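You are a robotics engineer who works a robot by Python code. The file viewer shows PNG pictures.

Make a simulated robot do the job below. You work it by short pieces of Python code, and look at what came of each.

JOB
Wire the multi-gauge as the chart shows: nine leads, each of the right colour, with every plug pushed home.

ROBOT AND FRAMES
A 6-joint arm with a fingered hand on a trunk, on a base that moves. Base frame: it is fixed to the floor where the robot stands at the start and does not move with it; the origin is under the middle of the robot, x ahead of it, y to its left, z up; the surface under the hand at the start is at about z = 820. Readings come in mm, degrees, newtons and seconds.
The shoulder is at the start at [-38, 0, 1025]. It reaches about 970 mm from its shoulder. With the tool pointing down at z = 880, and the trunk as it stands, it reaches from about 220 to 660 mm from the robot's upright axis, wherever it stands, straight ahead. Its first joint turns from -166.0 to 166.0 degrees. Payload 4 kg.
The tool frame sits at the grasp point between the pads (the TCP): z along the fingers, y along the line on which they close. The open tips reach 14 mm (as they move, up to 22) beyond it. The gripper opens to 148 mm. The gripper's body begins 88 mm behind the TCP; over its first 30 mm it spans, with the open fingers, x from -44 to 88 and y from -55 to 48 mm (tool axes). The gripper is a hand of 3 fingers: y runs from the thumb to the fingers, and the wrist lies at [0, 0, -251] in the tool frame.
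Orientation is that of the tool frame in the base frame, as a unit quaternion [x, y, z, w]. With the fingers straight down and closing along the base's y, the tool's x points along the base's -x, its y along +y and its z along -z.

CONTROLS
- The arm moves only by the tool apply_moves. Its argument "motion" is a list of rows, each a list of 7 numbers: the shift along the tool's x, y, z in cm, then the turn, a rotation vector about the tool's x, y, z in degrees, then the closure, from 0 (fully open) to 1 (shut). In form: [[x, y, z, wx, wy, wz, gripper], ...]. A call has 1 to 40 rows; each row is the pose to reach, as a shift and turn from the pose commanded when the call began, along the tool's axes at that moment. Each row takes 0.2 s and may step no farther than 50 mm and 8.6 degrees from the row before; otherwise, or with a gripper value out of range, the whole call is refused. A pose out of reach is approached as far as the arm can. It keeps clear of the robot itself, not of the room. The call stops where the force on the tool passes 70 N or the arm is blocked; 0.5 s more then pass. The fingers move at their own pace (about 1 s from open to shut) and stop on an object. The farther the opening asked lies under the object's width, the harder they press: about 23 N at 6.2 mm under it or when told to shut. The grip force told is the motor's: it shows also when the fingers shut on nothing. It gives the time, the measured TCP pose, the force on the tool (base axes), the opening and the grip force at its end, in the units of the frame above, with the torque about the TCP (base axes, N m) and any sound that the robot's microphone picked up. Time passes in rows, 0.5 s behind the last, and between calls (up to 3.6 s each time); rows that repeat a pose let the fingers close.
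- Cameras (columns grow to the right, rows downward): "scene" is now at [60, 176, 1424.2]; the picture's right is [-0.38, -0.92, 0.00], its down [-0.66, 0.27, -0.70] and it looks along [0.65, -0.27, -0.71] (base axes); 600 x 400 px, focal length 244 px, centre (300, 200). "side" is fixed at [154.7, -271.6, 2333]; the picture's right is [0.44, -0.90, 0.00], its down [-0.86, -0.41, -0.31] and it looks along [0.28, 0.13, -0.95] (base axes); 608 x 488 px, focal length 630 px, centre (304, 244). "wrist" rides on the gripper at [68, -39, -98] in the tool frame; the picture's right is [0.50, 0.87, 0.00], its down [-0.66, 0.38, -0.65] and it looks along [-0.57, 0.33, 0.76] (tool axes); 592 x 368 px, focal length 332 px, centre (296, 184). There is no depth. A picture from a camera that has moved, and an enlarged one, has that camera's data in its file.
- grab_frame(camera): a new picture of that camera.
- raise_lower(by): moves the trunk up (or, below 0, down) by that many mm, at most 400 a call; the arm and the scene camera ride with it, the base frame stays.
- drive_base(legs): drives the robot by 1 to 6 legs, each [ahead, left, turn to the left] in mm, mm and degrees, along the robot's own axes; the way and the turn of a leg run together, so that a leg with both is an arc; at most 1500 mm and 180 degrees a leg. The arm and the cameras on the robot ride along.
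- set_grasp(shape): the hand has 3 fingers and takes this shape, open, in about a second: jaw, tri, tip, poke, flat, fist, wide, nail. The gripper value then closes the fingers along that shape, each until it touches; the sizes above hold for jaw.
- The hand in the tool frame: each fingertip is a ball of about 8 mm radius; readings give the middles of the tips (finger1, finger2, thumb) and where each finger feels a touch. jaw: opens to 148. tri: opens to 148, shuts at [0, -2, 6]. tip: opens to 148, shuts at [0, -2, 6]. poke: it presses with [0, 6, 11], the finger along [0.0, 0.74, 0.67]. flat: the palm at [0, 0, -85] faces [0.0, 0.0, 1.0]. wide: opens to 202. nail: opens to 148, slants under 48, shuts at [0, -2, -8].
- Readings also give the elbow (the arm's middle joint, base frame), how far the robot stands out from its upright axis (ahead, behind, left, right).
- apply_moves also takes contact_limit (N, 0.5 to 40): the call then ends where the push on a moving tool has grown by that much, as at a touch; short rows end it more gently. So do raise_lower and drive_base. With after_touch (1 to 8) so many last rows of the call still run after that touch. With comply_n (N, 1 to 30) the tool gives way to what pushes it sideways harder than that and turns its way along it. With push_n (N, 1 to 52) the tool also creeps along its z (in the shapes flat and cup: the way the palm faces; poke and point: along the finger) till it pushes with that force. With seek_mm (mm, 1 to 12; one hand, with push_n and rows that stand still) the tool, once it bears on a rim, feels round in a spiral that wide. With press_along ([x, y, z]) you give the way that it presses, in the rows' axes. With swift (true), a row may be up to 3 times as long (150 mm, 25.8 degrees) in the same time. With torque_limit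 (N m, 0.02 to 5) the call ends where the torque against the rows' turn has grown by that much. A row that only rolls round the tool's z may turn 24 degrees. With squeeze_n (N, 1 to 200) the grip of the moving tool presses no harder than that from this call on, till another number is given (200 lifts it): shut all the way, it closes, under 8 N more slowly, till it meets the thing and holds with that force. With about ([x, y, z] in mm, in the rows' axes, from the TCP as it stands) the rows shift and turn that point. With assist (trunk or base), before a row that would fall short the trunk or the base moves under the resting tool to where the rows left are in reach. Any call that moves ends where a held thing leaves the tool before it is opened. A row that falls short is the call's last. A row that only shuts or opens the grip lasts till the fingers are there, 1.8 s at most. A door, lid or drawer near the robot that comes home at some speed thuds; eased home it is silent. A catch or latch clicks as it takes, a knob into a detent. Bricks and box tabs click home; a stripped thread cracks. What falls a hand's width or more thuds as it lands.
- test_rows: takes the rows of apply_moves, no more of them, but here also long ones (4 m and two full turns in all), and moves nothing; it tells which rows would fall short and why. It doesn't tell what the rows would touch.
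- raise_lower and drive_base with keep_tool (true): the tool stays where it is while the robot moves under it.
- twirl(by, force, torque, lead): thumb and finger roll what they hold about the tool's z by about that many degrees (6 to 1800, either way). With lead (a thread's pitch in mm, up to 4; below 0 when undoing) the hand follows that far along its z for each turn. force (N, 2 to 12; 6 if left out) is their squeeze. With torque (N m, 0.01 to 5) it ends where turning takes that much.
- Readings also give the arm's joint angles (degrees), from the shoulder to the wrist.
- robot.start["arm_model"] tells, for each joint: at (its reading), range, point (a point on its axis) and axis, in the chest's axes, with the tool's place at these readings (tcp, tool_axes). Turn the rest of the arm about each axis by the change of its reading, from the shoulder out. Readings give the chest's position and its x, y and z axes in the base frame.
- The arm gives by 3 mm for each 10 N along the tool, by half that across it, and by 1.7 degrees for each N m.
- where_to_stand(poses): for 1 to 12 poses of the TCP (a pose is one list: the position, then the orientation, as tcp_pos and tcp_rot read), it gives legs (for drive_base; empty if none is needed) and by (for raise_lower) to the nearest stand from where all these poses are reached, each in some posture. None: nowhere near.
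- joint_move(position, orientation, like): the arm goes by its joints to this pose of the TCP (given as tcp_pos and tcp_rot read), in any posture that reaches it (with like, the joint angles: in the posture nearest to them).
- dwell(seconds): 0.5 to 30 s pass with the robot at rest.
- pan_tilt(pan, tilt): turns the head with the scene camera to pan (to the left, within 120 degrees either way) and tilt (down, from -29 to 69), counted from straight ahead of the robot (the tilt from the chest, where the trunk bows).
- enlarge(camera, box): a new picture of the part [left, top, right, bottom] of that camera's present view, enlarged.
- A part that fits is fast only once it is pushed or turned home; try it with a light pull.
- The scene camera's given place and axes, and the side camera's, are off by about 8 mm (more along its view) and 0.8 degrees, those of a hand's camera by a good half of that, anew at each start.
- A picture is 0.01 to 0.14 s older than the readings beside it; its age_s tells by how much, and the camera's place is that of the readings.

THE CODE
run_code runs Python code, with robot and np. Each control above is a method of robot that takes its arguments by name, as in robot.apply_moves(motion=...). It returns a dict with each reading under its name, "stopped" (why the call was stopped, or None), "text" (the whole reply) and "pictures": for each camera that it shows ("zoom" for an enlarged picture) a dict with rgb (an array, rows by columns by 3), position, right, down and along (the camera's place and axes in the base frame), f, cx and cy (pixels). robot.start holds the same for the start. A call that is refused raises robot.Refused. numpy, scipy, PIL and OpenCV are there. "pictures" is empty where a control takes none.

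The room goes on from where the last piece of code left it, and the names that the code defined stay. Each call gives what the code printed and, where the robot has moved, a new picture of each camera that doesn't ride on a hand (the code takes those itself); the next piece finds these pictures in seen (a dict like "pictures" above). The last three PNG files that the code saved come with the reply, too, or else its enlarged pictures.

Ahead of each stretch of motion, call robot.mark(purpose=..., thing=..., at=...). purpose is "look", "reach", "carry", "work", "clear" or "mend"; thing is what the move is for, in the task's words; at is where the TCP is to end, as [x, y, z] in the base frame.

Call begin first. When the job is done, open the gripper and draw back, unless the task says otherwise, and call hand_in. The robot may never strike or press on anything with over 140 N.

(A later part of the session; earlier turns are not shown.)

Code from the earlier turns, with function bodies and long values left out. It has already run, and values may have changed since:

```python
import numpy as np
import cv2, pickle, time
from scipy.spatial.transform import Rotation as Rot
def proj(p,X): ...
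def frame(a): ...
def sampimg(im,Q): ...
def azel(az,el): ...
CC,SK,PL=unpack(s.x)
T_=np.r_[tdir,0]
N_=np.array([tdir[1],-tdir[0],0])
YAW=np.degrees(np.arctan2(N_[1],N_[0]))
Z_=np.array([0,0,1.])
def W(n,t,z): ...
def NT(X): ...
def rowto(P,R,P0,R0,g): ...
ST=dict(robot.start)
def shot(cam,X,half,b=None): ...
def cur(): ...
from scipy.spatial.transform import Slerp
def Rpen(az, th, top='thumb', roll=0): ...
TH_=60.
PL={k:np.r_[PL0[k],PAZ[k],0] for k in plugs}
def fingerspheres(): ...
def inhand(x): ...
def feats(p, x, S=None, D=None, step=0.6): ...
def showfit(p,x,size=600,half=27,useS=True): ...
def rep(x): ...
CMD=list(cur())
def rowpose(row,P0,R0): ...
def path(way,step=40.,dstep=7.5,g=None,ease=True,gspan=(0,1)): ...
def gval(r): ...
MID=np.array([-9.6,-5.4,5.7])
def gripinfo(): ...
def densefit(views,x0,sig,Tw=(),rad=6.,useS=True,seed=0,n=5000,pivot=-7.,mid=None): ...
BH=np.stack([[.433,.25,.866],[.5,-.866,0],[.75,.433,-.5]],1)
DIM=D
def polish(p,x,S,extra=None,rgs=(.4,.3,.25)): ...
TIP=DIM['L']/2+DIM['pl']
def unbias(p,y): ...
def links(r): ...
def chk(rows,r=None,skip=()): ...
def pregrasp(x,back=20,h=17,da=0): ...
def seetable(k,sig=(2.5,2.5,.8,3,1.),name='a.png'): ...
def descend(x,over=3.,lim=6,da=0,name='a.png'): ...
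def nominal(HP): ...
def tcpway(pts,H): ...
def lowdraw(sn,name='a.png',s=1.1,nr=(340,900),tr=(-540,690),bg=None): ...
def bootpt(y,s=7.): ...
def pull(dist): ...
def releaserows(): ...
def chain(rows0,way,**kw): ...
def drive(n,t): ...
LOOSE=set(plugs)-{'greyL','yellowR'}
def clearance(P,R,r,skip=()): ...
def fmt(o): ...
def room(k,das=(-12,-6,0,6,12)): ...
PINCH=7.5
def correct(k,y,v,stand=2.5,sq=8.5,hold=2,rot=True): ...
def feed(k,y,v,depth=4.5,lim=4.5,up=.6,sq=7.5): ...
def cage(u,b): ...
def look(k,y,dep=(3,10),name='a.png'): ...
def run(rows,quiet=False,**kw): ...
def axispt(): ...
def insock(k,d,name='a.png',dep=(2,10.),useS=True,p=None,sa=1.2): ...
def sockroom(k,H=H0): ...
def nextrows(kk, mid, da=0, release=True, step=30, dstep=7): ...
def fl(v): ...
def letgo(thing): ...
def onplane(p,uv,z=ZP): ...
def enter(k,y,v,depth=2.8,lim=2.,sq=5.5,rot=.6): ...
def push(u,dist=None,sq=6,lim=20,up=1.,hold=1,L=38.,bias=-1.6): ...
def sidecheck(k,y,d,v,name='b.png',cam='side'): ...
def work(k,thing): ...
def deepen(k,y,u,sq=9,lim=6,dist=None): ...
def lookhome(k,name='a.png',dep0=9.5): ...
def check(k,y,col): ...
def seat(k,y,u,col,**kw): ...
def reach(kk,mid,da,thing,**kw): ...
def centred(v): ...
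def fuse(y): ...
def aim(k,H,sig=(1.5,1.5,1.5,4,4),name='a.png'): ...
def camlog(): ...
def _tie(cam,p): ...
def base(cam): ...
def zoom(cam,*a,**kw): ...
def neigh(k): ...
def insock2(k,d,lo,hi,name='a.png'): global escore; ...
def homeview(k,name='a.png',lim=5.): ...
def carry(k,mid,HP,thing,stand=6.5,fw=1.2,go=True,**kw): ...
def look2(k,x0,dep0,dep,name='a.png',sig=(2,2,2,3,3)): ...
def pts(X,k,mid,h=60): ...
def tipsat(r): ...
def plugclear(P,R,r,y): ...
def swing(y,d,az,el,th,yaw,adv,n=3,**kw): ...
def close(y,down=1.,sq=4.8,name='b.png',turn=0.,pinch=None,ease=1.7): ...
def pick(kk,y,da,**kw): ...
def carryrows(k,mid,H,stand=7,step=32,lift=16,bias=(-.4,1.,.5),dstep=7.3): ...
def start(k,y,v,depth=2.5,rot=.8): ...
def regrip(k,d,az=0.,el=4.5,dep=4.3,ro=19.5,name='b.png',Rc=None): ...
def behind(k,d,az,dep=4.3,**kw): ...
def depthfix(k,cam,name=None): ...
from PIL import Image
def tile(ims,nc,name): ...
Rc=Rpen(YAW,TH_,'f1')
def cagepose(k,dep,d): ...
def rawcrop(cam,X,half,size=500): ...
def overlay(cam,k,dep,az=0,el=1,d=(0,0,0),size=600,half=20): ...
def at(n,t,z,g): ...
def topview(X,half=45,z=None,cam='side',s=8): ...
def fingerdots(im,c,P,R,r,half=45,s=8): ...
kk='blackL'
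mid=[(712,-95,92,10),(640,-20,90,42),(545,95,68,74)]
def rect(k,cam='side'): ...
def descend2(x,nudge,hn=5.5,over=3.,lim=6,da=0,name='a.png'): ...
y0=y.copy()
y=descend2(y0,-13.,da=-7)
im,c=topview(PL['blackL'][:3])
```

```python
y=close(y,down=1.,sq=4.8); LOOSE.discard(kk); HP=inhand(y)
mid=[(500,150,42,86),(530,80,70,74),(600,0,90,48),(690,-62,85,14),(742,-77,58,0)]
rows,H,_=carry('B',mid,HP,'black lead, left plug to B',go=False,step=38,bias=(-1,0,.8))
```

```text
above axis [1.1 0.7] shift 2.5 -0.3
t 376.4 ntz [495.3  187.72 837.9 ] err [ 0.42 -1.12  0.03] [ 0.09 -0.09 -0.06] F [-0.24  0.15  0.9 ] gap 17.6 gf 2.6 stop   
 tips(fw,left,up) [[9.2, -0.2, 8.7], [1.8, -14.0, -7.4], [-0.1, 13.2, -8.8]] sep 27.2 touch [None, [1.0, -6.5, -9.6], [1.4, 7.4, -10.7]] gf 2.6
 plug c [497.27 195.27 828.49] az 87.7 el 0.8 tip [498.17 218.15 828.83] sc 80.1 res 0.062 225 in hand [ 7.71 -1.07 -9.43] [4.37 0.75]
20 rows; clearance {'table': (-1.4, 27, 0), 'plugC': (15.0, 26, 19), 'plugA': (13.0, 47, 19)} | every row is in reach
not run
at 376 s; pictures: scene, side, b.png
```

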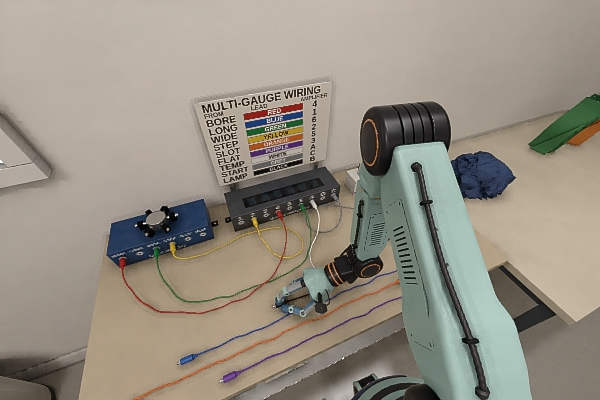

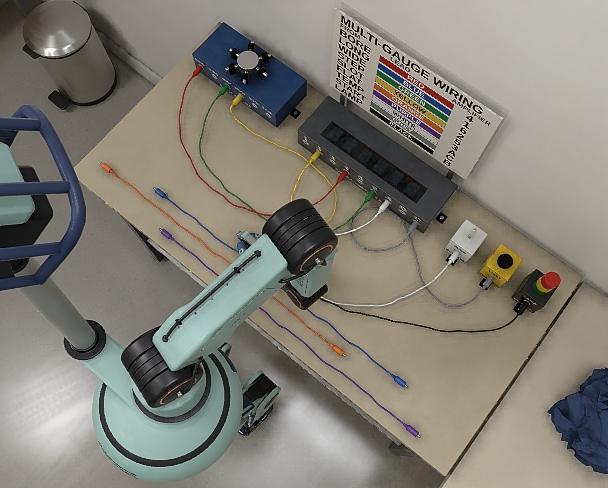

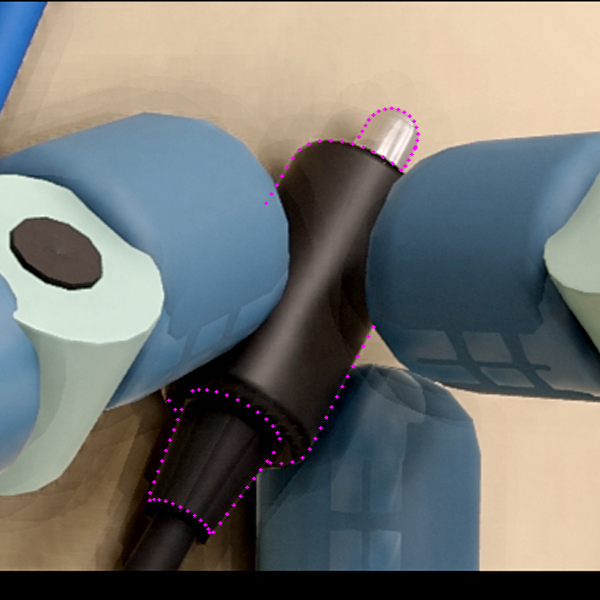

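```python
k='B'
y,d,v=carry('B',mid,HP,'black lead, left plug to B',step=38,bias=(-1,0,.8))
```

```text
20 rows; clearance {'table': (-1.4, 27, 0), 'plugC': (15.0, 26, 19), 'plugA': (13.0, 47, 19)} | every row is in reach
t 380.7 ntz [754.61 -74.91 871.7 ] err [ 1.37 -1.27 -1.5 ] [-0.08  0.12  0.09] F [-0.2  -0.46 -0.5 ] gap 15.5 gf 2.6 stop   
 tips(fw,left,up) [[7.2, -0.4, 6.3], [1.9, -12.4, -6.8], [-0.1, 13.2, -8.8]] sep 25.6 touch [None, [2.0, -6.3, -9.1], [1.2, 6.6, -9.2]] gf 2.6
 plug c [762.9  -76.18 860.47] az 0.6 el 1.5 tip [785.79 -75.95 861.08] sc 75.0 res 0.049 214 in hand [  8.95  -0.68 -10.77] [4.41 4.6 ]
 panel shift [-0.79 -0.26  0.32] sd [0.29 0.24 0.32] {'B': [(87, 90, 0.01), (83, 84, -0.0)]}
 fingers say [0.7 1.8] shift along sight -1.2
 to go [ 5.85 -1.05  0.34]
 side: sock 0.94 plug 63.1 221 v [6.58 0.82 0.91] joint [ 5.28 -0.19  1.29] misfit [0.96 0.91 0.48]
at 381 s; pictures: scene, side, a.png, b.png
```

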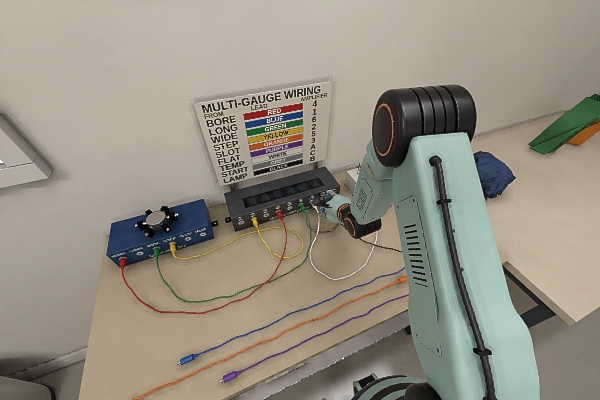

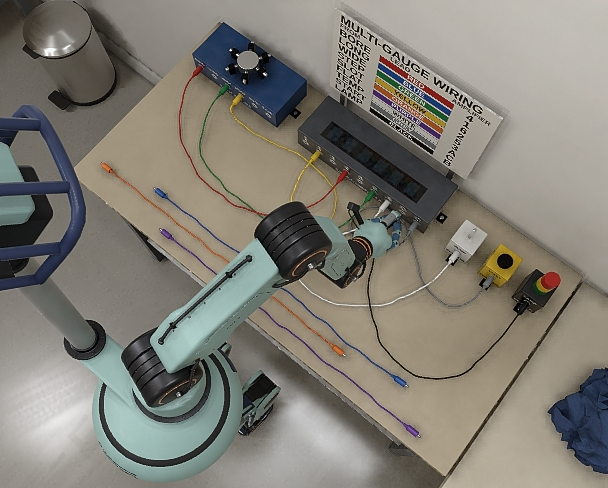

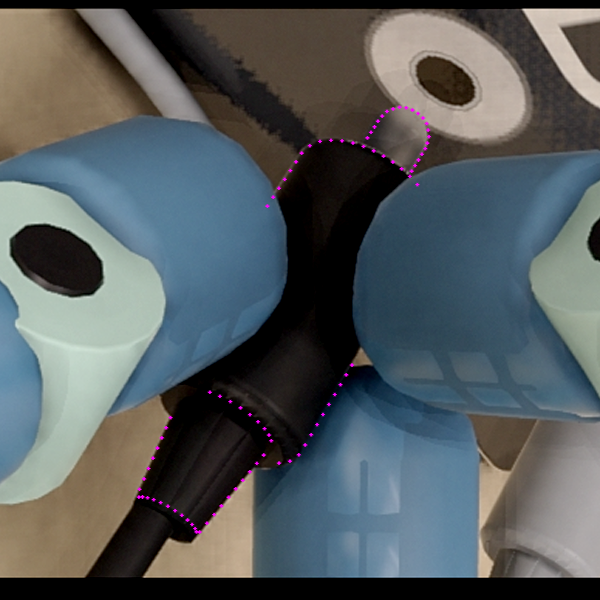

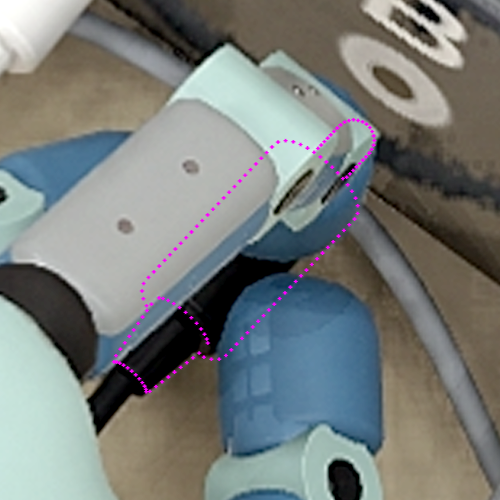

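```python
work('B','black plug into B')
y,u,d,v=start('B',y,v,depth=2.6)
```

```text
t 382.5 ntz [763.66 -75.52 874.3 ] err [ 1.98 -0.83  0.76] [-0.08  0.12  0.09] F [-0.79  0.33  0.1 ] gap 16.8 gf 2.7 stop   
 tips(fw,left,up) [[8.3, -1.3, 7.2], [1.1, -12.6, -7.6], [-0.1, 13.2, -8.8]] sep 25.8 touch [None, [0.2, -6.2, -8.8], [0.4, 7.1, -10.5]] gf 2.7
 plug c [771.53 -76.98 862.44] az -1.9 el -0.3 tip [794.42 -77.75 862.34] sc 82.0 res 0.047 214 in hand [  8.58  -0.9  -11.42] [1.92 2.82]
 panel shift [ 0.82 -0.35  2.07] sd [0.4  0.32 0.47] {'B': [(57, 59, 0.01), (52, 55, 0.01)]}
 to go [-1.74  1.31  1.69]
 in socket B: depth 0.7 az -1.7 el 0.1 (touch [-2.7 -1.2]) off [-0.17 -0.11] score 60/99 in hand [  7.43   0.08 -10.04]
 depth 0.3 miss 0.05 along sight -2.6
NOT deepened
at 382 s; pictures: scene, side, b.png, a.png
```

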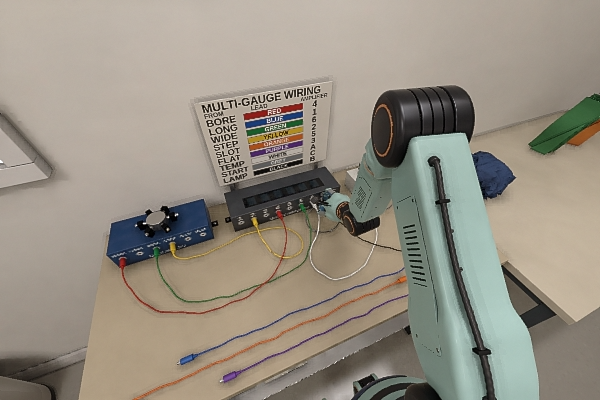

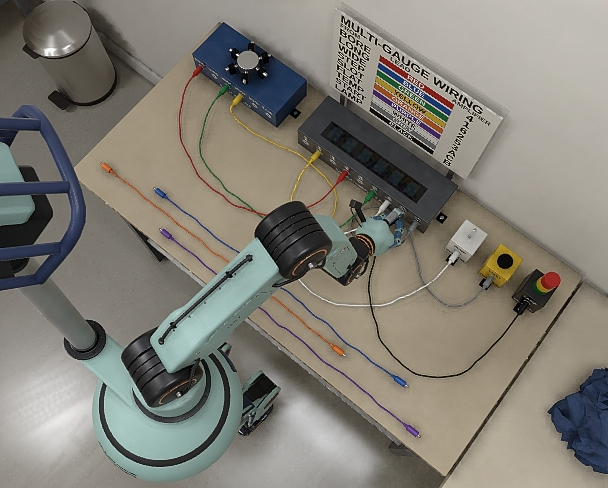

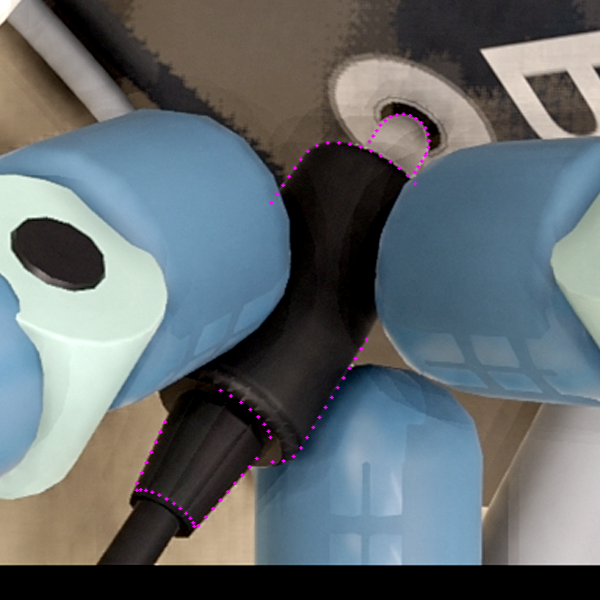

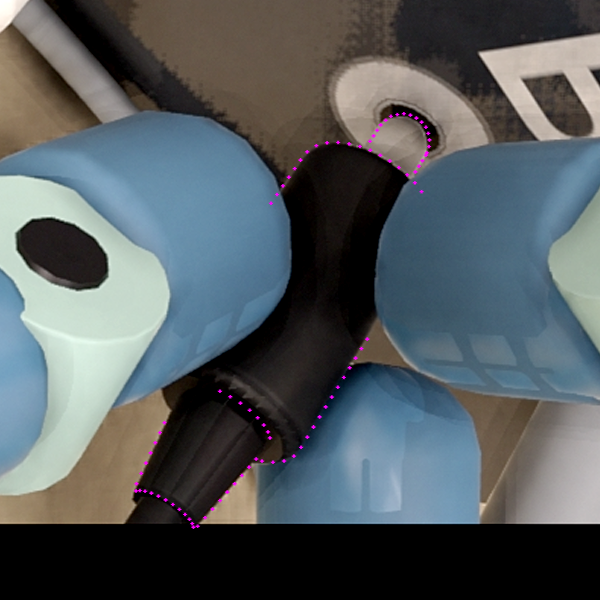

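```python
u=np.array([.7,-1.4,.5,0,0])
y,u,d=deepen('B',y,u)
```

```text
t 384.5 ntz [767.08 -73.41 872.1 ] err [-0.    1.63 -0.58] [0.04 0.29 0.01] F [-0.79 -0.59 -0.3 ] gap 14.2 gf 9.0 stop stopped in row 6: the force on the tool changed by as much as was aske  
 tips(fw,left,up) [[1.7, 0.2, 3.1], [1.3, -11.9, -5.9], [0.1, 12.2, -8.9]] sep 24.1 touch [[4.6, -0.6, -3.8], [1.1, -6.6, -6.7], [1.9, 5.8, -8.7]] gf 9.0
 panel shift [-1.64  0.91 -1.61] sd [0.63 0.56 0.82] {'B': [(10, 15, 0.02), (9, 26, 0.02)]}
 in socket B: depth 6.2 az -2.9 el -4.6 (touch [ -3.3 -10.2]) off [-0.51  0.46] score 45/93 in hand [ 7.16 -0.97 -9.58]
 boot in hand [-13.33  -1.32  -9.11]
at 384 s; pictures: scene, side, a.png
```

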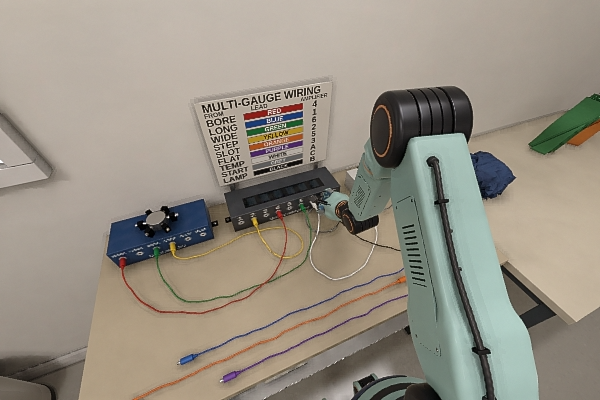

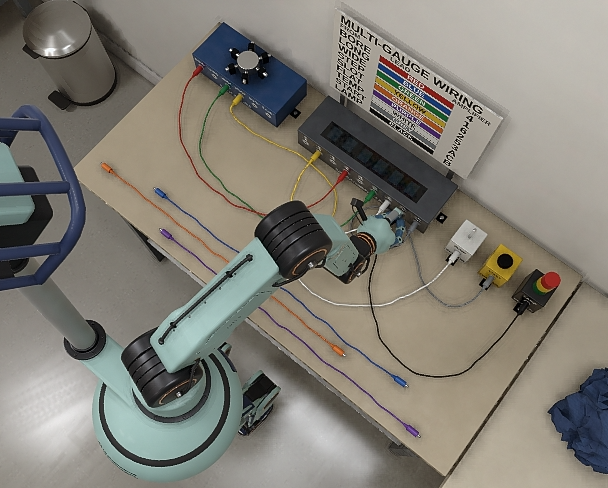

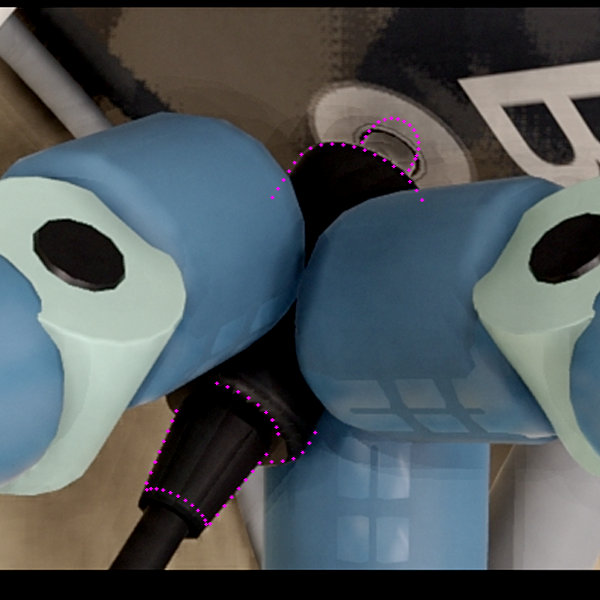

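```python
d=np.array([-.6,0.,.2])
y,u,d=behind('B',d,1.,dep=4.2)
```

```text
regrip shift [-16.07  -2.67  -6.62] gap 24.2
t 385.9 ntz [751.78 -77.81 865.8 ] err [ 2.13 -0.11 -0.26] [ 0.12 -0.14  0.02] F [ 0.57 -0.69 -0.2 ] gap 18.4 gf 0.1 stop   
 plug c [776.51 -78.95 858.9 ] az 2.3 el 5.2 tip [799.3  -78.05 860.99] sc 91.2 res 0.046 256 in hand [24.71 -1.17 -6.96] [2.26 5.08]
 panel shift [ 0.1  -0.64  0.57] sd [0.53 0.31 0.43] {'B': [(4, 4, 0.03), (57, 59, -0.02)]}
 in socket B: depth 5.1 az 0.8 el 3.3 (touch [0. 2.]) off [-0.48 -0.29] score 78/136 in hand [22.45  0.34 -4.66]
 boot in hand [ 1.99  0.07 -5.8 ]
t 387.8 ntz [750.59 -76.65 868.2 ] err [-0.25 -0.23  0.21] [ 0.12 -0.14  0.02] F [-2.47 -0.87 -0.2 ] gap 5.6 gf 4.8 stop   
 tips(fw,left,up) [[9.3, -0.1, 5.7], [2.9, -9.6, -7.3], [2.4, 9.5, -8.4]] sep 19.1 touch [[9.2, 0.4, 0.0], [3.8, -3.9, -7.7], [3.1, 4.2, -7.2]] gf 4.8
 plug c [775.84 -78.59 860.5 ] az -3.6 el -6.7 tip [798.54 -80.02 857.85] sc 51.9 res 0.048 144 in hand [25.23 -1.97 -7.76] [-3.6  -6.78]
 panel shift [-1.1  -0.18  1.23] sd [0.49 0.29 0.41] {'B': [(18, 20, 0.01), (59, 62, 0.01)]}
 in socket B: depth 4.5 az 1.1 el 1.9 (touch [0.3 3.8]) off [-0.5   0.03] score 44/84 in hand [21.74 -0.51 -5.63]
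 boot in hand [ 1.26 -0.9  -6.24]
at 388 s; pictures: scene, side, b.png, a.png
```

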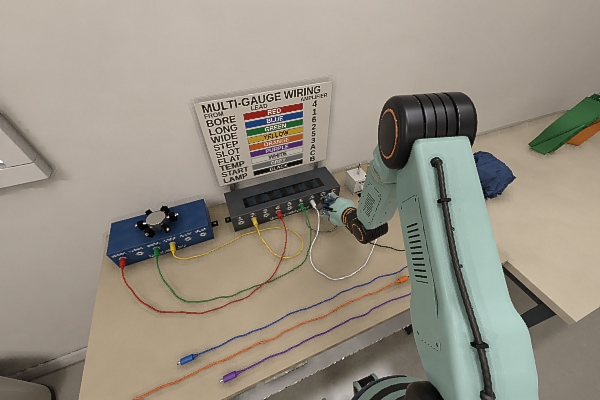

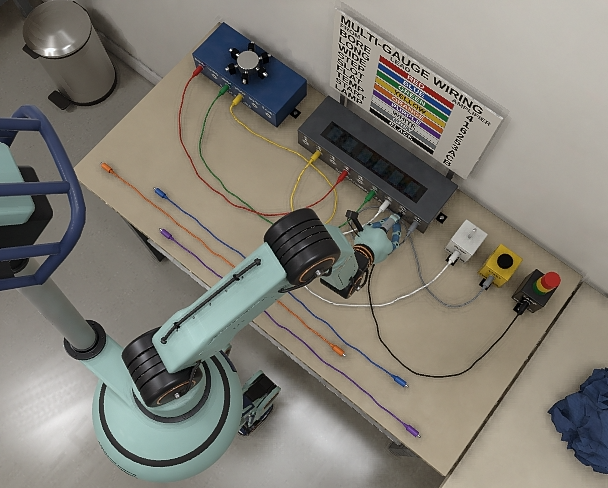

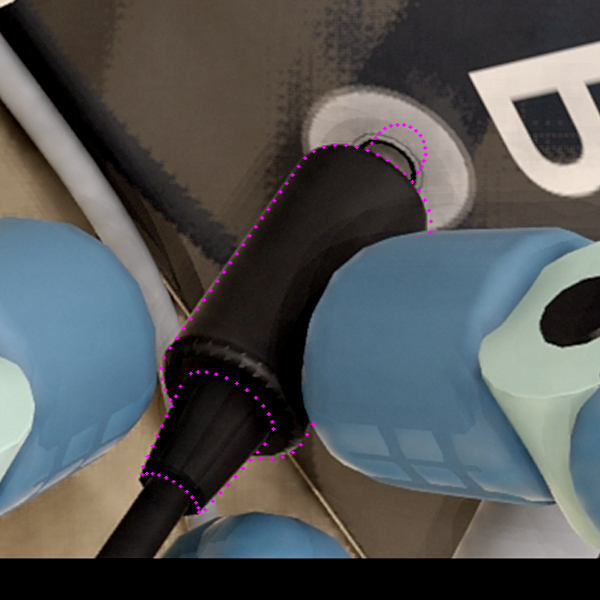

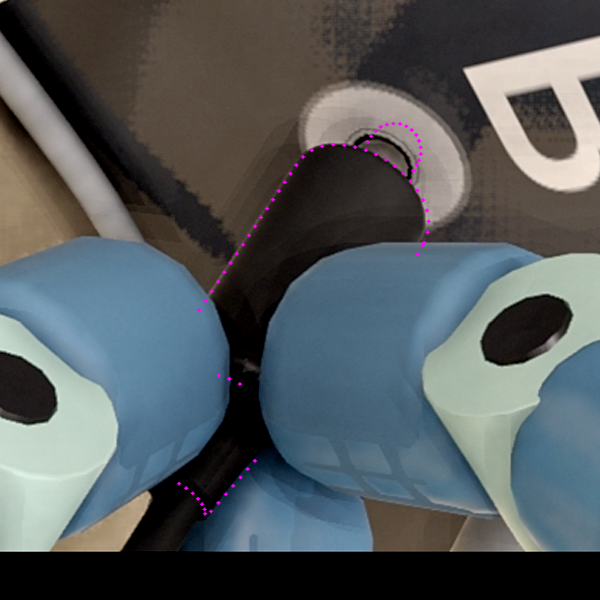

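```python
r=push(u,bias=-.3,up=1.)
print(r['text'][-500:]); print({a:b for a,b in r.items() if a in('heard','sound')})
y,u,d=lookhome('B','b.png')
tile([overlay('side','B',9.4,half=14),overlay('wrist','B',9.4,d=d,half=14)],2,'a.png')
```

```text
t 389.6 ntz [758.1  -74.94 868.6 ] err [-4.99  1.04 -0.96] [0.24 0.17 0.07] F [-12.62   0.92  -1.  ] gap 5.3 gf 6.0 stop   snap
 tips(fw,left,up) [[8.3, 0.2, 4.3], [2.6, -9.1, -8.1], [2.4, 9.5, -8.4]] sep 18.6 touch [[8.1, 0.5, -1.0], [4.9, -4.3, -7.3], [4.0, 4.7, -8.6]] gf 6.0
 dist 12.3 heard snap
0, 1.2, 7.5], [-5.5, 1.8, 7.9], [-2.4, -6.8, 7.8]]
joint angles: [19.5, 44.5, 0.0, 118.0, -23.4, -51.0, 67.7]
elbow: [436.1, -127.9, 1323.9]
joints allow a turn about the tool's z of: [100.0, -240.0]
trunk travel left (down, up): [-275.0, 42.0]
robot x, y, heading: [186.6, 26.3, -12.8]
stands out: [600.0, 279.0, 357.0, 260.0]
chest position: [132.2, 39.2, 1129.8]
chest axes: [[0.9666, -0.2202, -0.1315], [0.2221, 0.975, 0.0001], [0.1282, -0.0293, 0.9913]]
head pan, tilt: [-22.6, 45.3]
heard: snap
{'heard': 'snap'}
 plug c [780.8  -77.39 859.21] az 1.7 el 1.5 tip [803.68 -76.72 859.82] sc 52.2 res 0.049 136 in hand [22.73 -2.52 -9.32] [1.6 1.7]
 panel shift [-0.62  0.8  -0.05] sd [0.66 0.4  0.59] {'B': [(0, 0, None), (36, 40, 0.02)]}
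 in socket B: depth 9.8 az -0.7 el -0.3 (touch [-1.2  2.6]) off [-0.36  0.02] score 47/76 in hand [20.11 -0.6  -6.54]
at 390 s; pictures: scene, side, b.png, a.png
```

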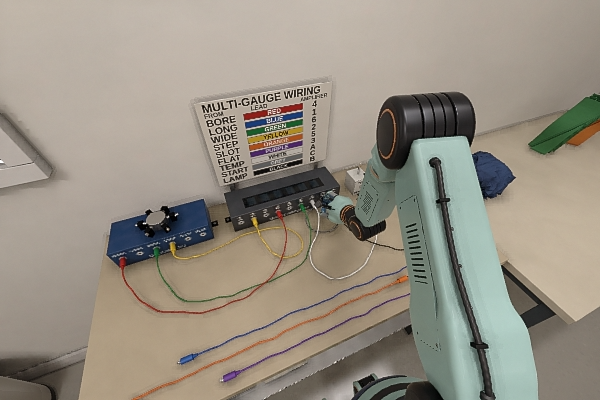

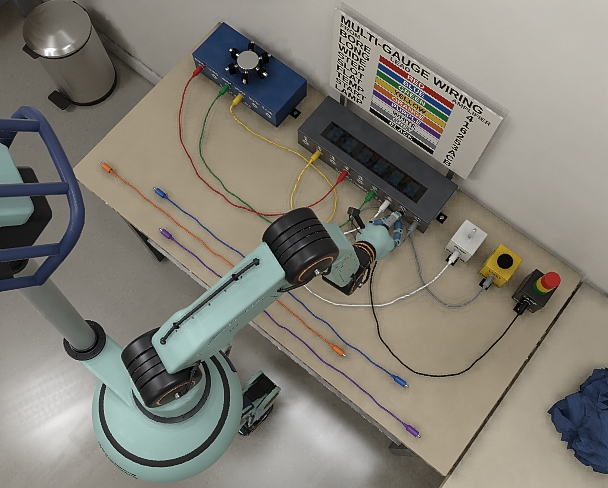

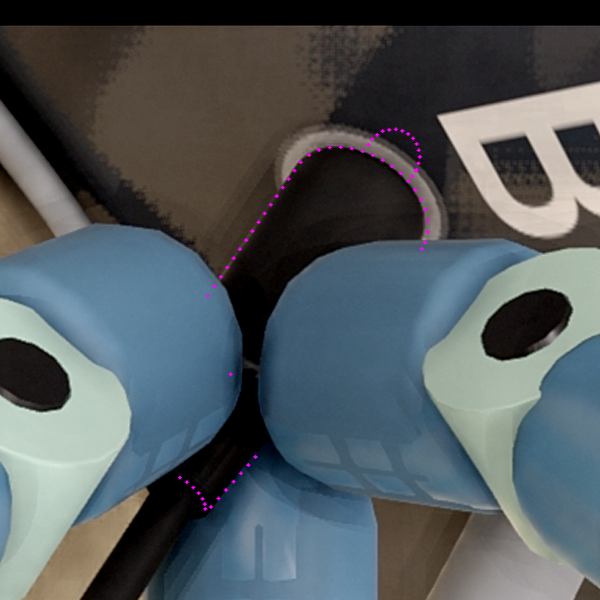

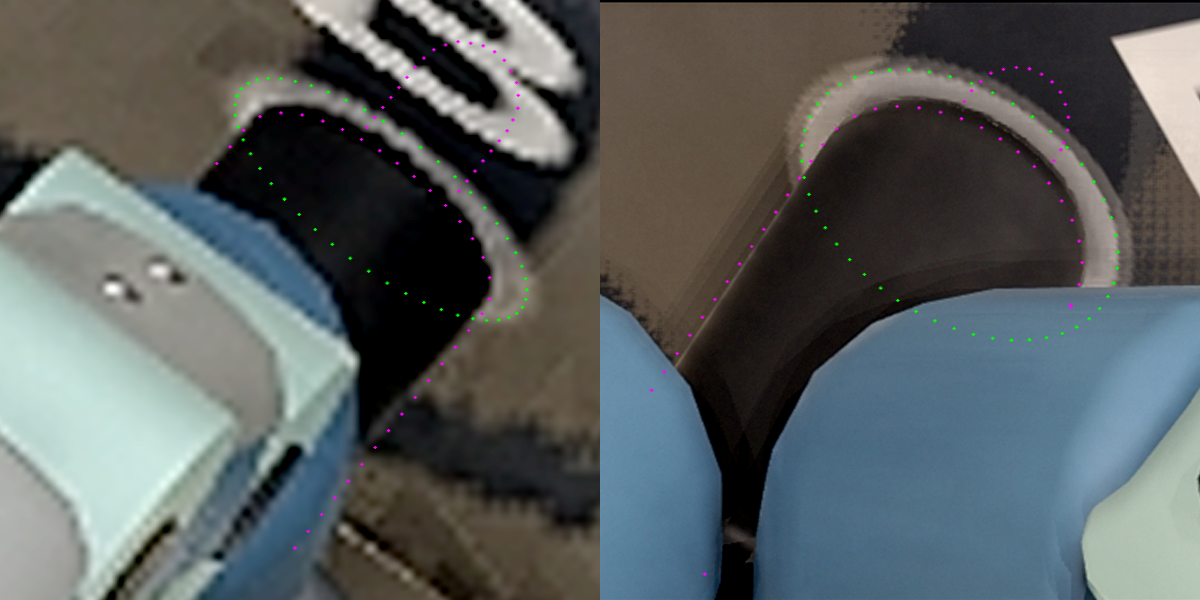

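```python
y,u,d=check('B',y,'black'); gripinfo()
tile([overlay('side','B',9.4,half=14),overlay('wrist','B',9.4,d=d,half=14)],2,'a.png')
```

```text
t 390.9 ntz [756.28 -75.97 868.9 ] err [2.86 0.01 0.54] [ 0.11 -0.33 -0.09] F [ 3.66 -0.3   1.5 ] gap 4.9 gf 5.8 stop   
 pull mean F [ 3.18 -0.23  0.34]
 plug c [782.89 -78.64 860.16] az -2.8 el -5.8 tip [805.65 -79.75 857.86] sc 52.1 res 0.06 149 in hand [26.56 -2.64 -8.89] [-2.71 -6.08]
 panel shift [ 0.1  -0.02  1.25] sd [0.56 0.34 0.48] {'B': [(0, 0, None), (46, 49, 0.01)]}
 in socket B: depth 9.7 az 2.3 el 0.5 (touch [1.1 3.6]) off [-0.18 -0.02] score 48/85 in hand [22.49 -0.83 -5.96]
{'C': 'grey', '2': 'yellow', 'STEP': 'yellow', 'WIDE': 'green', 'BORE': 'red', '4': 'red', '6': 'green', 'START': 'grey', 'TEMP': 'white', 'A': 'white', 'LAMP': 'black', 'B': 'black'}
 tips(fw,left,up) [[8.8, -0.7, 5.4], [3.1, -10.4, -6.4], [2.4, 9.5, -8.4]] sep 19.9 touch [[11.4, 0.3, -0.5], [4.0, -3.9, -7.8], [3.9, 2.4, -7.6]] gf 5.8
at 391 s; pictures: scene, side, b.png, a.png
```

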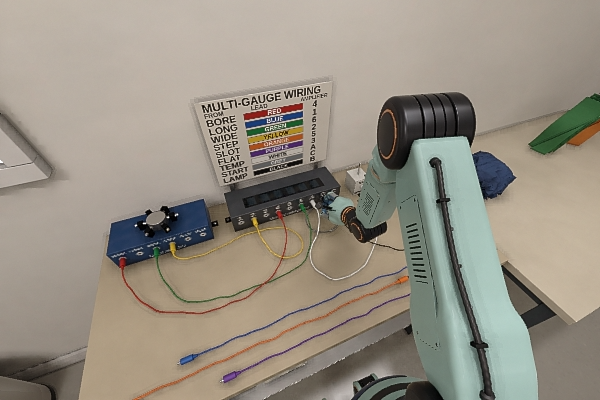

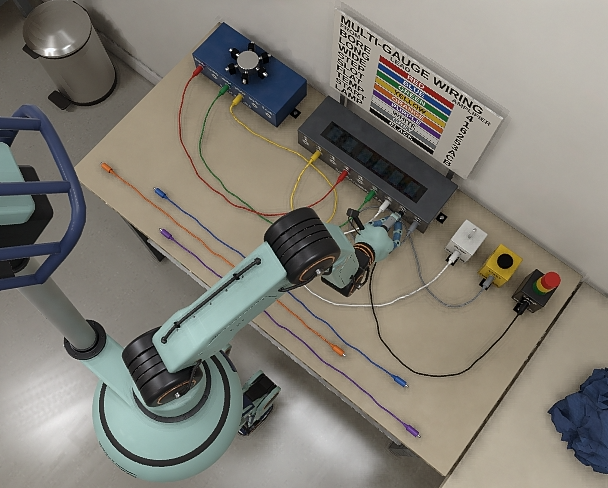

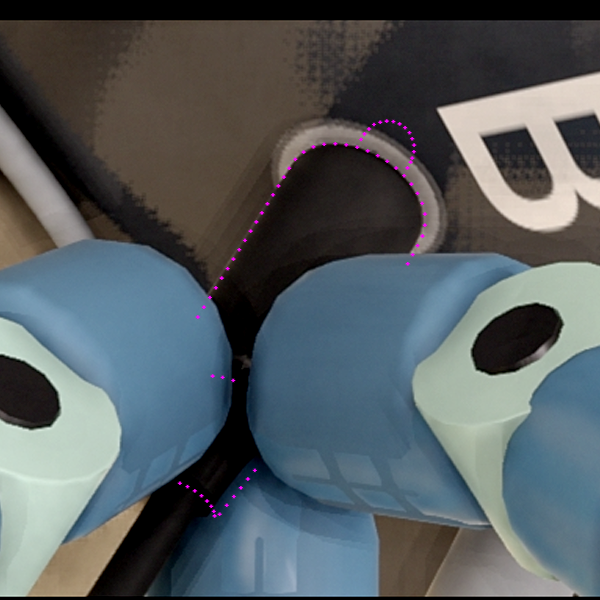

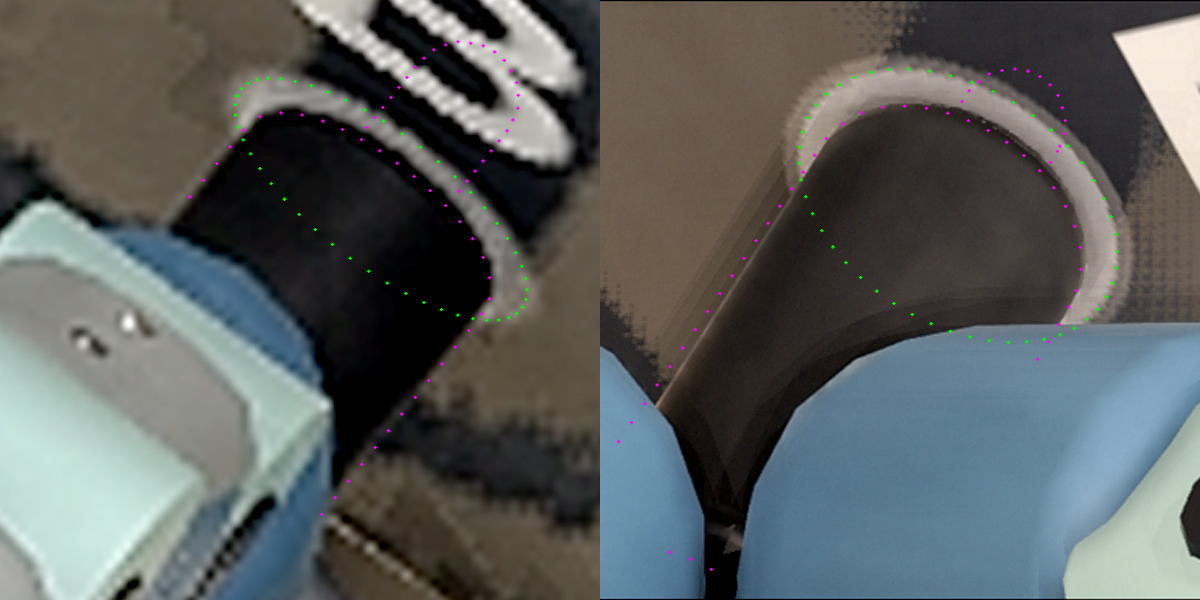

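```python
tC=SK['C']@T_
way=[(W(744,-88,904),Rc),(W(748,tC+4,902),Rc),(W(754,tC-.5,884),Rc),(W(760,tC-.6,871),Rc),(W(764.5,tC-.6,868),Rc)]
rows=chain(releaserows(),way,step=18,dstep=7,g=gval(19))
for r_ in rows: print(NT(rowpose(r_,*CMD)[0]),round(8+74.1*(1-r_[6]),1), fmt(clearance(*rowpose(r_,*CMD),8+74.1*(1-r_[6]))))
chk(rows)
```

```text
[754.93 -75.98 868.36] 13.5 {'plugC': (9.3, 26), 'plugA': (13.6, 46), 'plugB': (0.3, 42), 'table': (27.4, 27)}
[754.43 -75.98 870.36] 18.0 {'amp': (13.8, 0), 'plugC': (8.3, 25), 'plugA': (11.7, 45), 'plugB': (4.1, 42), 'table': (28.4, 21)}
[750.43 -75.98 880.36] 20.0 {'plugC': (11.2, 24), 'plugA': (13.7, 43), 'plugB': (8.1, 42), 'table': (37.6, 21)}
[745.43 -75.98 894.36] 21.5 {'table': (51.0, 21)}
[744.18 -90.24 903.98] 20.8 {'table': (60.9, 21)}
[ 746.47 -107.4   903.21] 20.4 {'table': (60.3, 21)}
[ 750.47 -119.11  894.71] 20.1 {'table': (51.9, 21)}
[ 756.03 -120.63  878.38] 19.7 {'amp': (11.4, 0), 'plugC': (5.2, 42), 'plugB': (12.1, 45), 'table': (35.7, 21)}
[ 761.49 -120.56  869.71] 19.4 {'amp': (6.1, 0), 'plugC': (1.9, 42), 'plugB': (8.6, 47), 'table': (27.2, 21)}
[ 764.5  -120.56  868.  ] 19.0 {'amp': (3.3, 0), 'plugC': (1.1, 42), 'plugB': (7.4, 48), 'table': (25.6, 21)}
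10 rows; clearance {'plugC': (1.1, 42, 9), 'plugA': (11.7, 45, 1), 'plugB': (0.3, 42, 0), 'table': (25.6, 21, 9), 'amp': (3.3, 0, 9)} | every row is in reach
at 391 s; pictures: scene, side
```

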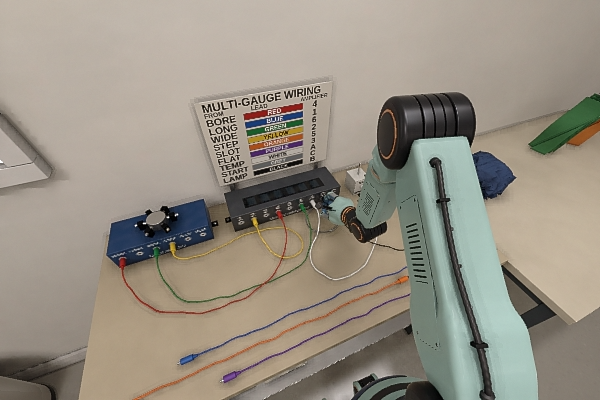

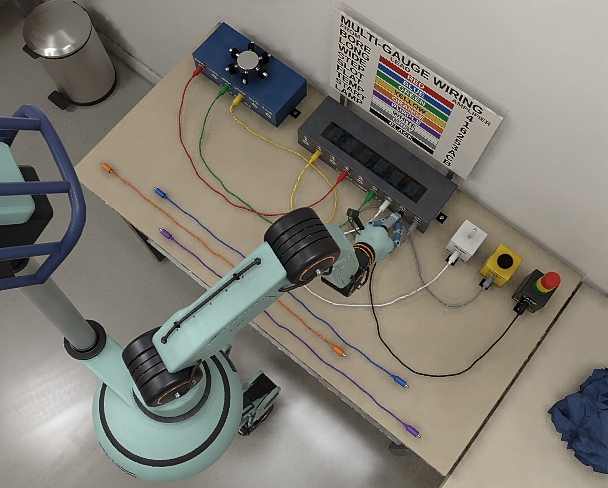

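```python
letgo('black plug at B')
way=[(W(744,-88,904),Rc),(W(748,tC+4,902),Rc),(W(754,tC-1,884),Rc),(W(760,tC-1,871),Rc),(W(764.3,tC-1,868),Rc)]
rows=path(way,step=18,g=gval(19.3),gspan=(.6,1))
robot.mark(purpose='mend',thing='grey plug at C: grip its body to try it',at=fl(way[-1][0]))
r=run(rows); gripinfo()
y,u,d,b=look2('C',np.r_[SK['C']+N_*(8.6-TIP),YAW+2,2.],8.6,(5,10),'b.png')
```

```text
t 392.2 ntz [746.81 -76.28 894.4 ] err [ 1.39 -0.3   0.04] [ 0.12 -0.14  0.02] F [-0.28  0.35 -0.6 ] gap 27.2 gf 0.0 stop   
t 394.0 ntz [ 765.37 -120.46  867.8 ] err [ 1.07  0.5  -0.2 ] [ 0.12 -0.14  0.02] F [ 0.24 -0.15  0.1 ] gap 22.8 gf 4.2 stop   
 tips(fw,left,up) [[6.9, 0.7, 7.6], [-1.5, -13.1, -7.6], [-1.0, 14.0, -8.6]] sep 27.1 touch [None, [1.4, -6.5, -8.6], [0.8, 7.5, -8.7]] gf 4.2
 plug c [ 777.58 -118.17  864.66] az 4.1 el 8.5 tip [ 800.17 -116.54  868.03] sc 65.8 res 0.03 189 in hand [12.2   2.28 -3.18] [4.07 8.29]
 panel shift [0.4  0.17 0.47] sd [0.95 0.61 1.  ] {'C': [(0, 0, None), (13, 14, -0.0)]}
 in socket C: depth 9.2 az 1.5 el 4.2 (touch [0.3 7.2]) off [-0.1  -0.11] score 60/106 in hand [13.21  0.18 -6.52]
 boot in hand [-7.23 -0.36 -7.99]
at 394 s; pictures: scene, side, b.png
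```

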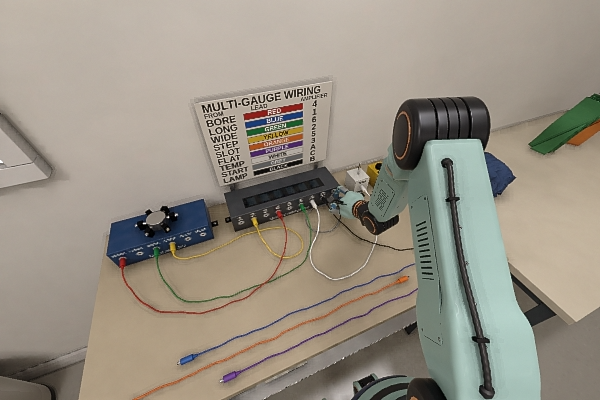

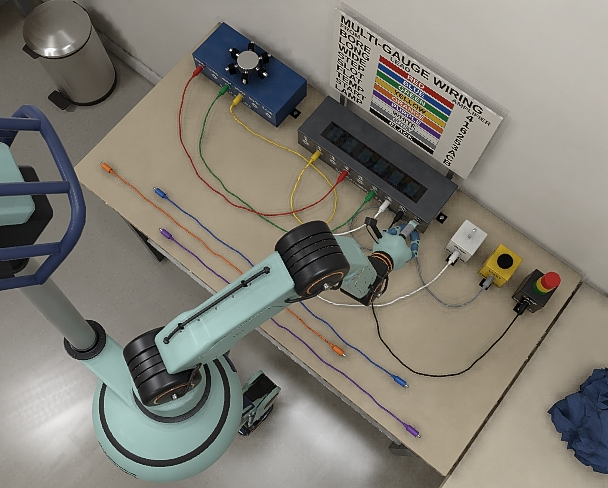

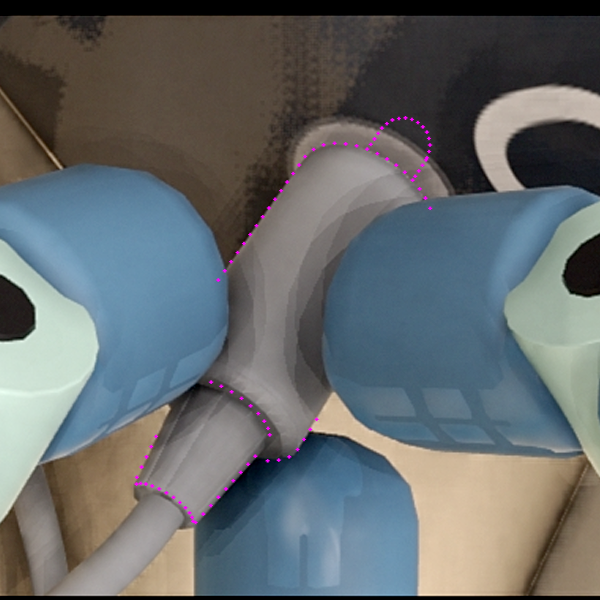

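```python
Rf=Rpen(YAW+2,80.,'f1'); P,R=CMD
Pt=W(770.3,tC-.9,863.6)
sl=Slerp([0,1],Rot.from_matrix([R,Rf]))
rows=[rowto(P-N_*1.5,R,P,R,gval(21.))]+[rowto(P-N_*1.5*(1-f)+(Pt-P)*f**1.6,sl(f).as_matrix(),P,R,gval(21.)) for f in(.25,.55,.85,1)]
for r_ in rows: print(NT(rowpose(r_,*CMD)[0]),round(8+74.1*(1-r_[6]),1), fmt(clearance(*rowpose(r_,*CMD),8+74.1*(1-r_[6]))))
chk(rows); print(robot.test_rows(motion=rows)['text'])
for l in links(21)[[21,27,34,41,42,48,55,62,63,64,65]]: print(NT(Pt+Rf@l[:3]),l[3])
```

```text
[ 762.8  -120.96  868.  ] 21.0 {'amp': (4.1, 0), 'plugC': (3.0, 42), 'plugB': (7.6, 47), 'table': (24.8, 21)}
[ 763.83 -120.95  867.52] 21.0 {'amp': (4.7, 0), 'plugC': (2.8, 42), 'plugB': (7.3, 47), 'table': (23.4, 27)}
[ 765.93 -120.92  866.31] 21.0 {'amp': (4.7, 0), 'plugC': (2.9, 42), 'plugB': (7.0, 48), 'table': (20.2, 27)}
[ 768.7  -120.88  864.61] 21.0 {'amp': (4.1, 0), 'plugC': (3.8, 42), 'plugB': (7.2, 46), 'table': (15.7, 35)}
[ 770.3  -120.86  863.6 ] 21.0 {'amp': (3.7, 0), 'plugC': (4.1, 42), 'plugB': (7.1, 46), 'table': (12.3, 35)}
5 rows; clearance {'amp': (3.7, 0, 4), 'plugC': (2.8, 42, 1), 'plugB': (7.0, 48, 2), 'table': (12.3, 35, 4)} | every row is in reach
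every row is in reach
fingertips at the last pose, as now bent (base frame): [[729.0, -290.0, 873.0], [724.0, -302.0, 855.0], [730.0, -276.0, 855.0]]
[ 772.85 -140.84  851.51] 10.0
[ 756.55 -155.57  846.18] 10.0
[ 724.98 -168.45  844.92] 10.0
[ 672.97 -152.85  864.19] 11.5
[ 770.99 -101.39  851.97] 10.0
[751.73 -93.34 850.2 ] 10.0
[721.77 -76.54 844.92] 10.0
[670.97 -95.73 864.19] 11.5
[665.65 -48.59 929.74] 19.0
[ 654.16 -124.91  884.09] 44.0
[ 523.26 -129.48  907.19] 52.0
at 394 s; pictures: scene, side
```

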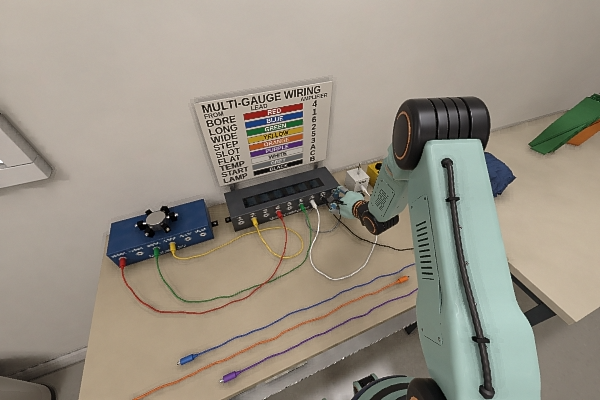

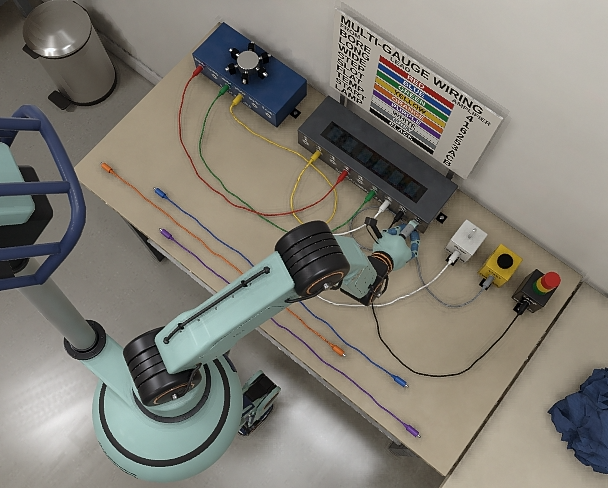

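```python
Rf=Rpen(YAW+5,77.,'f1'); P,R=CMD
Pt=W(769.3,tC-1.3,864.)
sl=Slerp([0,1],Rot.from_matrix([R,Rf]))
rows=[rowto(P-N_*1.5,R,P,R,gval(21.))]+[rowto(P-N_*1.5*(1-f)+(Pt-P)*f**1.6,sl(f).as_matrix(),P,R,gval(21.)) for f in(.2,.5,.82,1)]
chk(rows)
robot.mark(purpose='mend',thing='grey plug at C: grip its body to try it',at=fl(Pt))
r=run(rows)
def tips():
    P,R=cur(); print(' tips rel socket',[NT(P+R@np.array(t)-SK[k]).round(1).tolist() for t in ST['fingertips']],'touch',[None if t is None else NT(P+R@np.array(t)-SK[k]).round(1).tolist() for t in ST.get('touch',[])],'gf',ST['gripper_force'])
k='C'; tips()
y,u,d,b=look2('C',np.r_[SK['C']+N_*(8.6-TIP),YAW+2,2.],8.6,(5,10),'b.png')
```

```text
5 rows; clearance {'amp': (3.6, 0, 4), 'plugC': (2.7, 42, 2), 'plugB': (7.6, 47, 0), 'table': (15.1, 35, 4)} | every row is in reach
t 395.4 ntz [ 770.43 -121.05  863.4 ] err [ 1.13  0.2  -0.6 ] [ 0.14  0.16 -0.13] F [-0.89  0.31  0.3 ] gap 25.2 gf 0.2 stop   
 tips rel socket [[-11.3, 1.4, 20.5], [-16.3, -18.5, -10.1], [-19.4, 18.0, -9.8]] touch [] gf 0.2
 plug c [ 777.4  -120.07  859.98] az 1.2 el 3.0 tip [ 800.27 -119.58  861.17] sc 116.9 res 0.026 281 in hand [ 5.74  0.38 -5.32] [ -3.63 -13.69]
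 panel shift [-1.06  0.46 -0.76] sd [0.79 0.36 0.44] {'C': [(0, 0, None), (37, 41, 0.01)]}
 in socket C: depth 8.9 az 1.0 el 2.5 (touch [0. 2.]) off [-0.01 -0.24] score 110/160 in hand [ 5.29  0.75 -4.81]
 boot in hand [-14.53   2.13   0.24]
at 395 s; pictures: scene, side, b.png
```

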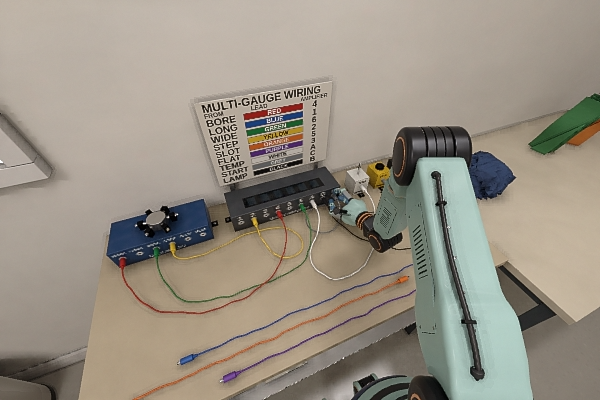

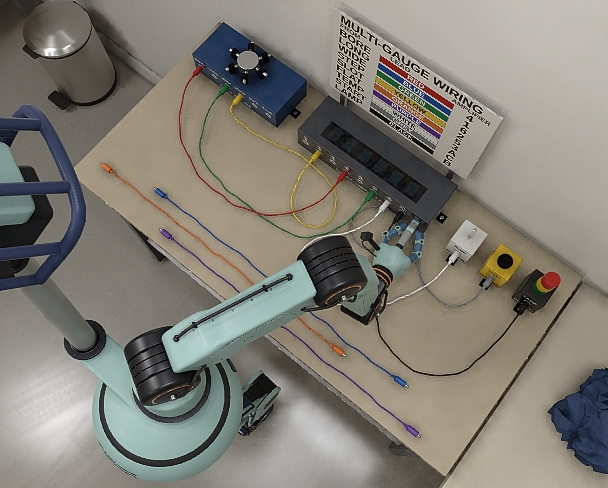

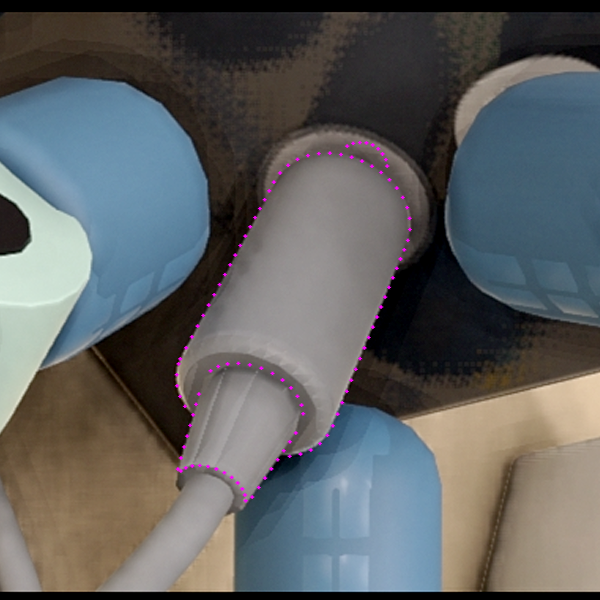

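```python
P,R=CMD; P1=P+W(1.,0,-1.)
r=run([rowto(P1,R,P,R,gval(16.5)),rowto(P1,R,P,R,1.),rowto(P1,R,P,R,1.)],squeeze_n=9); tips()
P,R=CMD
robot.mark(purpose='work',thing='grey plug at C: pull test',at=fl(P-N_*4))
r=run([rowto(P-N_*s,R,P,R,1.) for s in(1,2,3,4,4,4)],contact_limit=9); tips(); print(NT(r.get('mean force',[0,0,0])))
y,u,d,b=look2('C',np.r_[SK['C']+N_*(7-TIP),YAW+1,2.],7,(2,10),'b.png')
tile([overlay('scene','C',9.4,half=14),overlay('side','C',9.4,half=14),overlay('wrist','C',9.4,d=d,half=14)],3,'a.png')
```

```text
t 397.3 ntz [ 771.99 -122.03  862.7 ] err [ 1.69 -0.78 -0.3 ] [-0.01  0.13 -0.11] F [-1.52  1.71  0.4 ] gap 9.3 gf 8.7 stop   
 tips rel socket [[-10.8, -0.2, 8.8], [-15.0, -11.9, -6.4], [-16.8, 10.6, -7.9]] touch [[-11.4, -1.3, 3.7], [-16.6, -7.3, -4.5], [-17.0, 5.9, -4.4]] gf 8.7
t 398.6 ntz [ 770.83 -121.89  862.8 ] err [ 4.53 -0.63 -0.2 ] [ 0.26  0.12 -0.04] F [ 4.63  0.85 -0.3 ] gap 9.0 gf 9.4 stop   
 tips rel socket [[-12.5, -2.0, 9.6], [-16.5, -13.4, -7.2], [-18.0, 10.8, -7.8]] touch [[-13.3, -1.9, 4.9], [-15.2, -7.5, -5.1], [-18.2, 5.3, -4.3]] gf 9.4
[5.   0.77 0.22]
 plug c [ 776.95 -119.54  863.27] az 5.2 el 2.6 tip [ 799.73 -117.48  864.32] sc 55.4 res 0.106 183 in hand [ 6.17  1.81 -1.39] [  0.22 -14.14]
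 panel shift [0.69 0.47 0.97] sd [1.22 0.53 0.75] {'C': [(0, 0, None), (5, 16, -0.0)]}
 in socket C: depth 10.0 az 9.9 el 8.4 (touch [ 5.2 18. ]) off [0.11 0.18] score 46/113 in hand [ 8.3  -0.49 -4.18]
 boot in hand [-11.9   -2.27  -1.16]
at 399 s; pictures: scene, side, b.png, a.png
```

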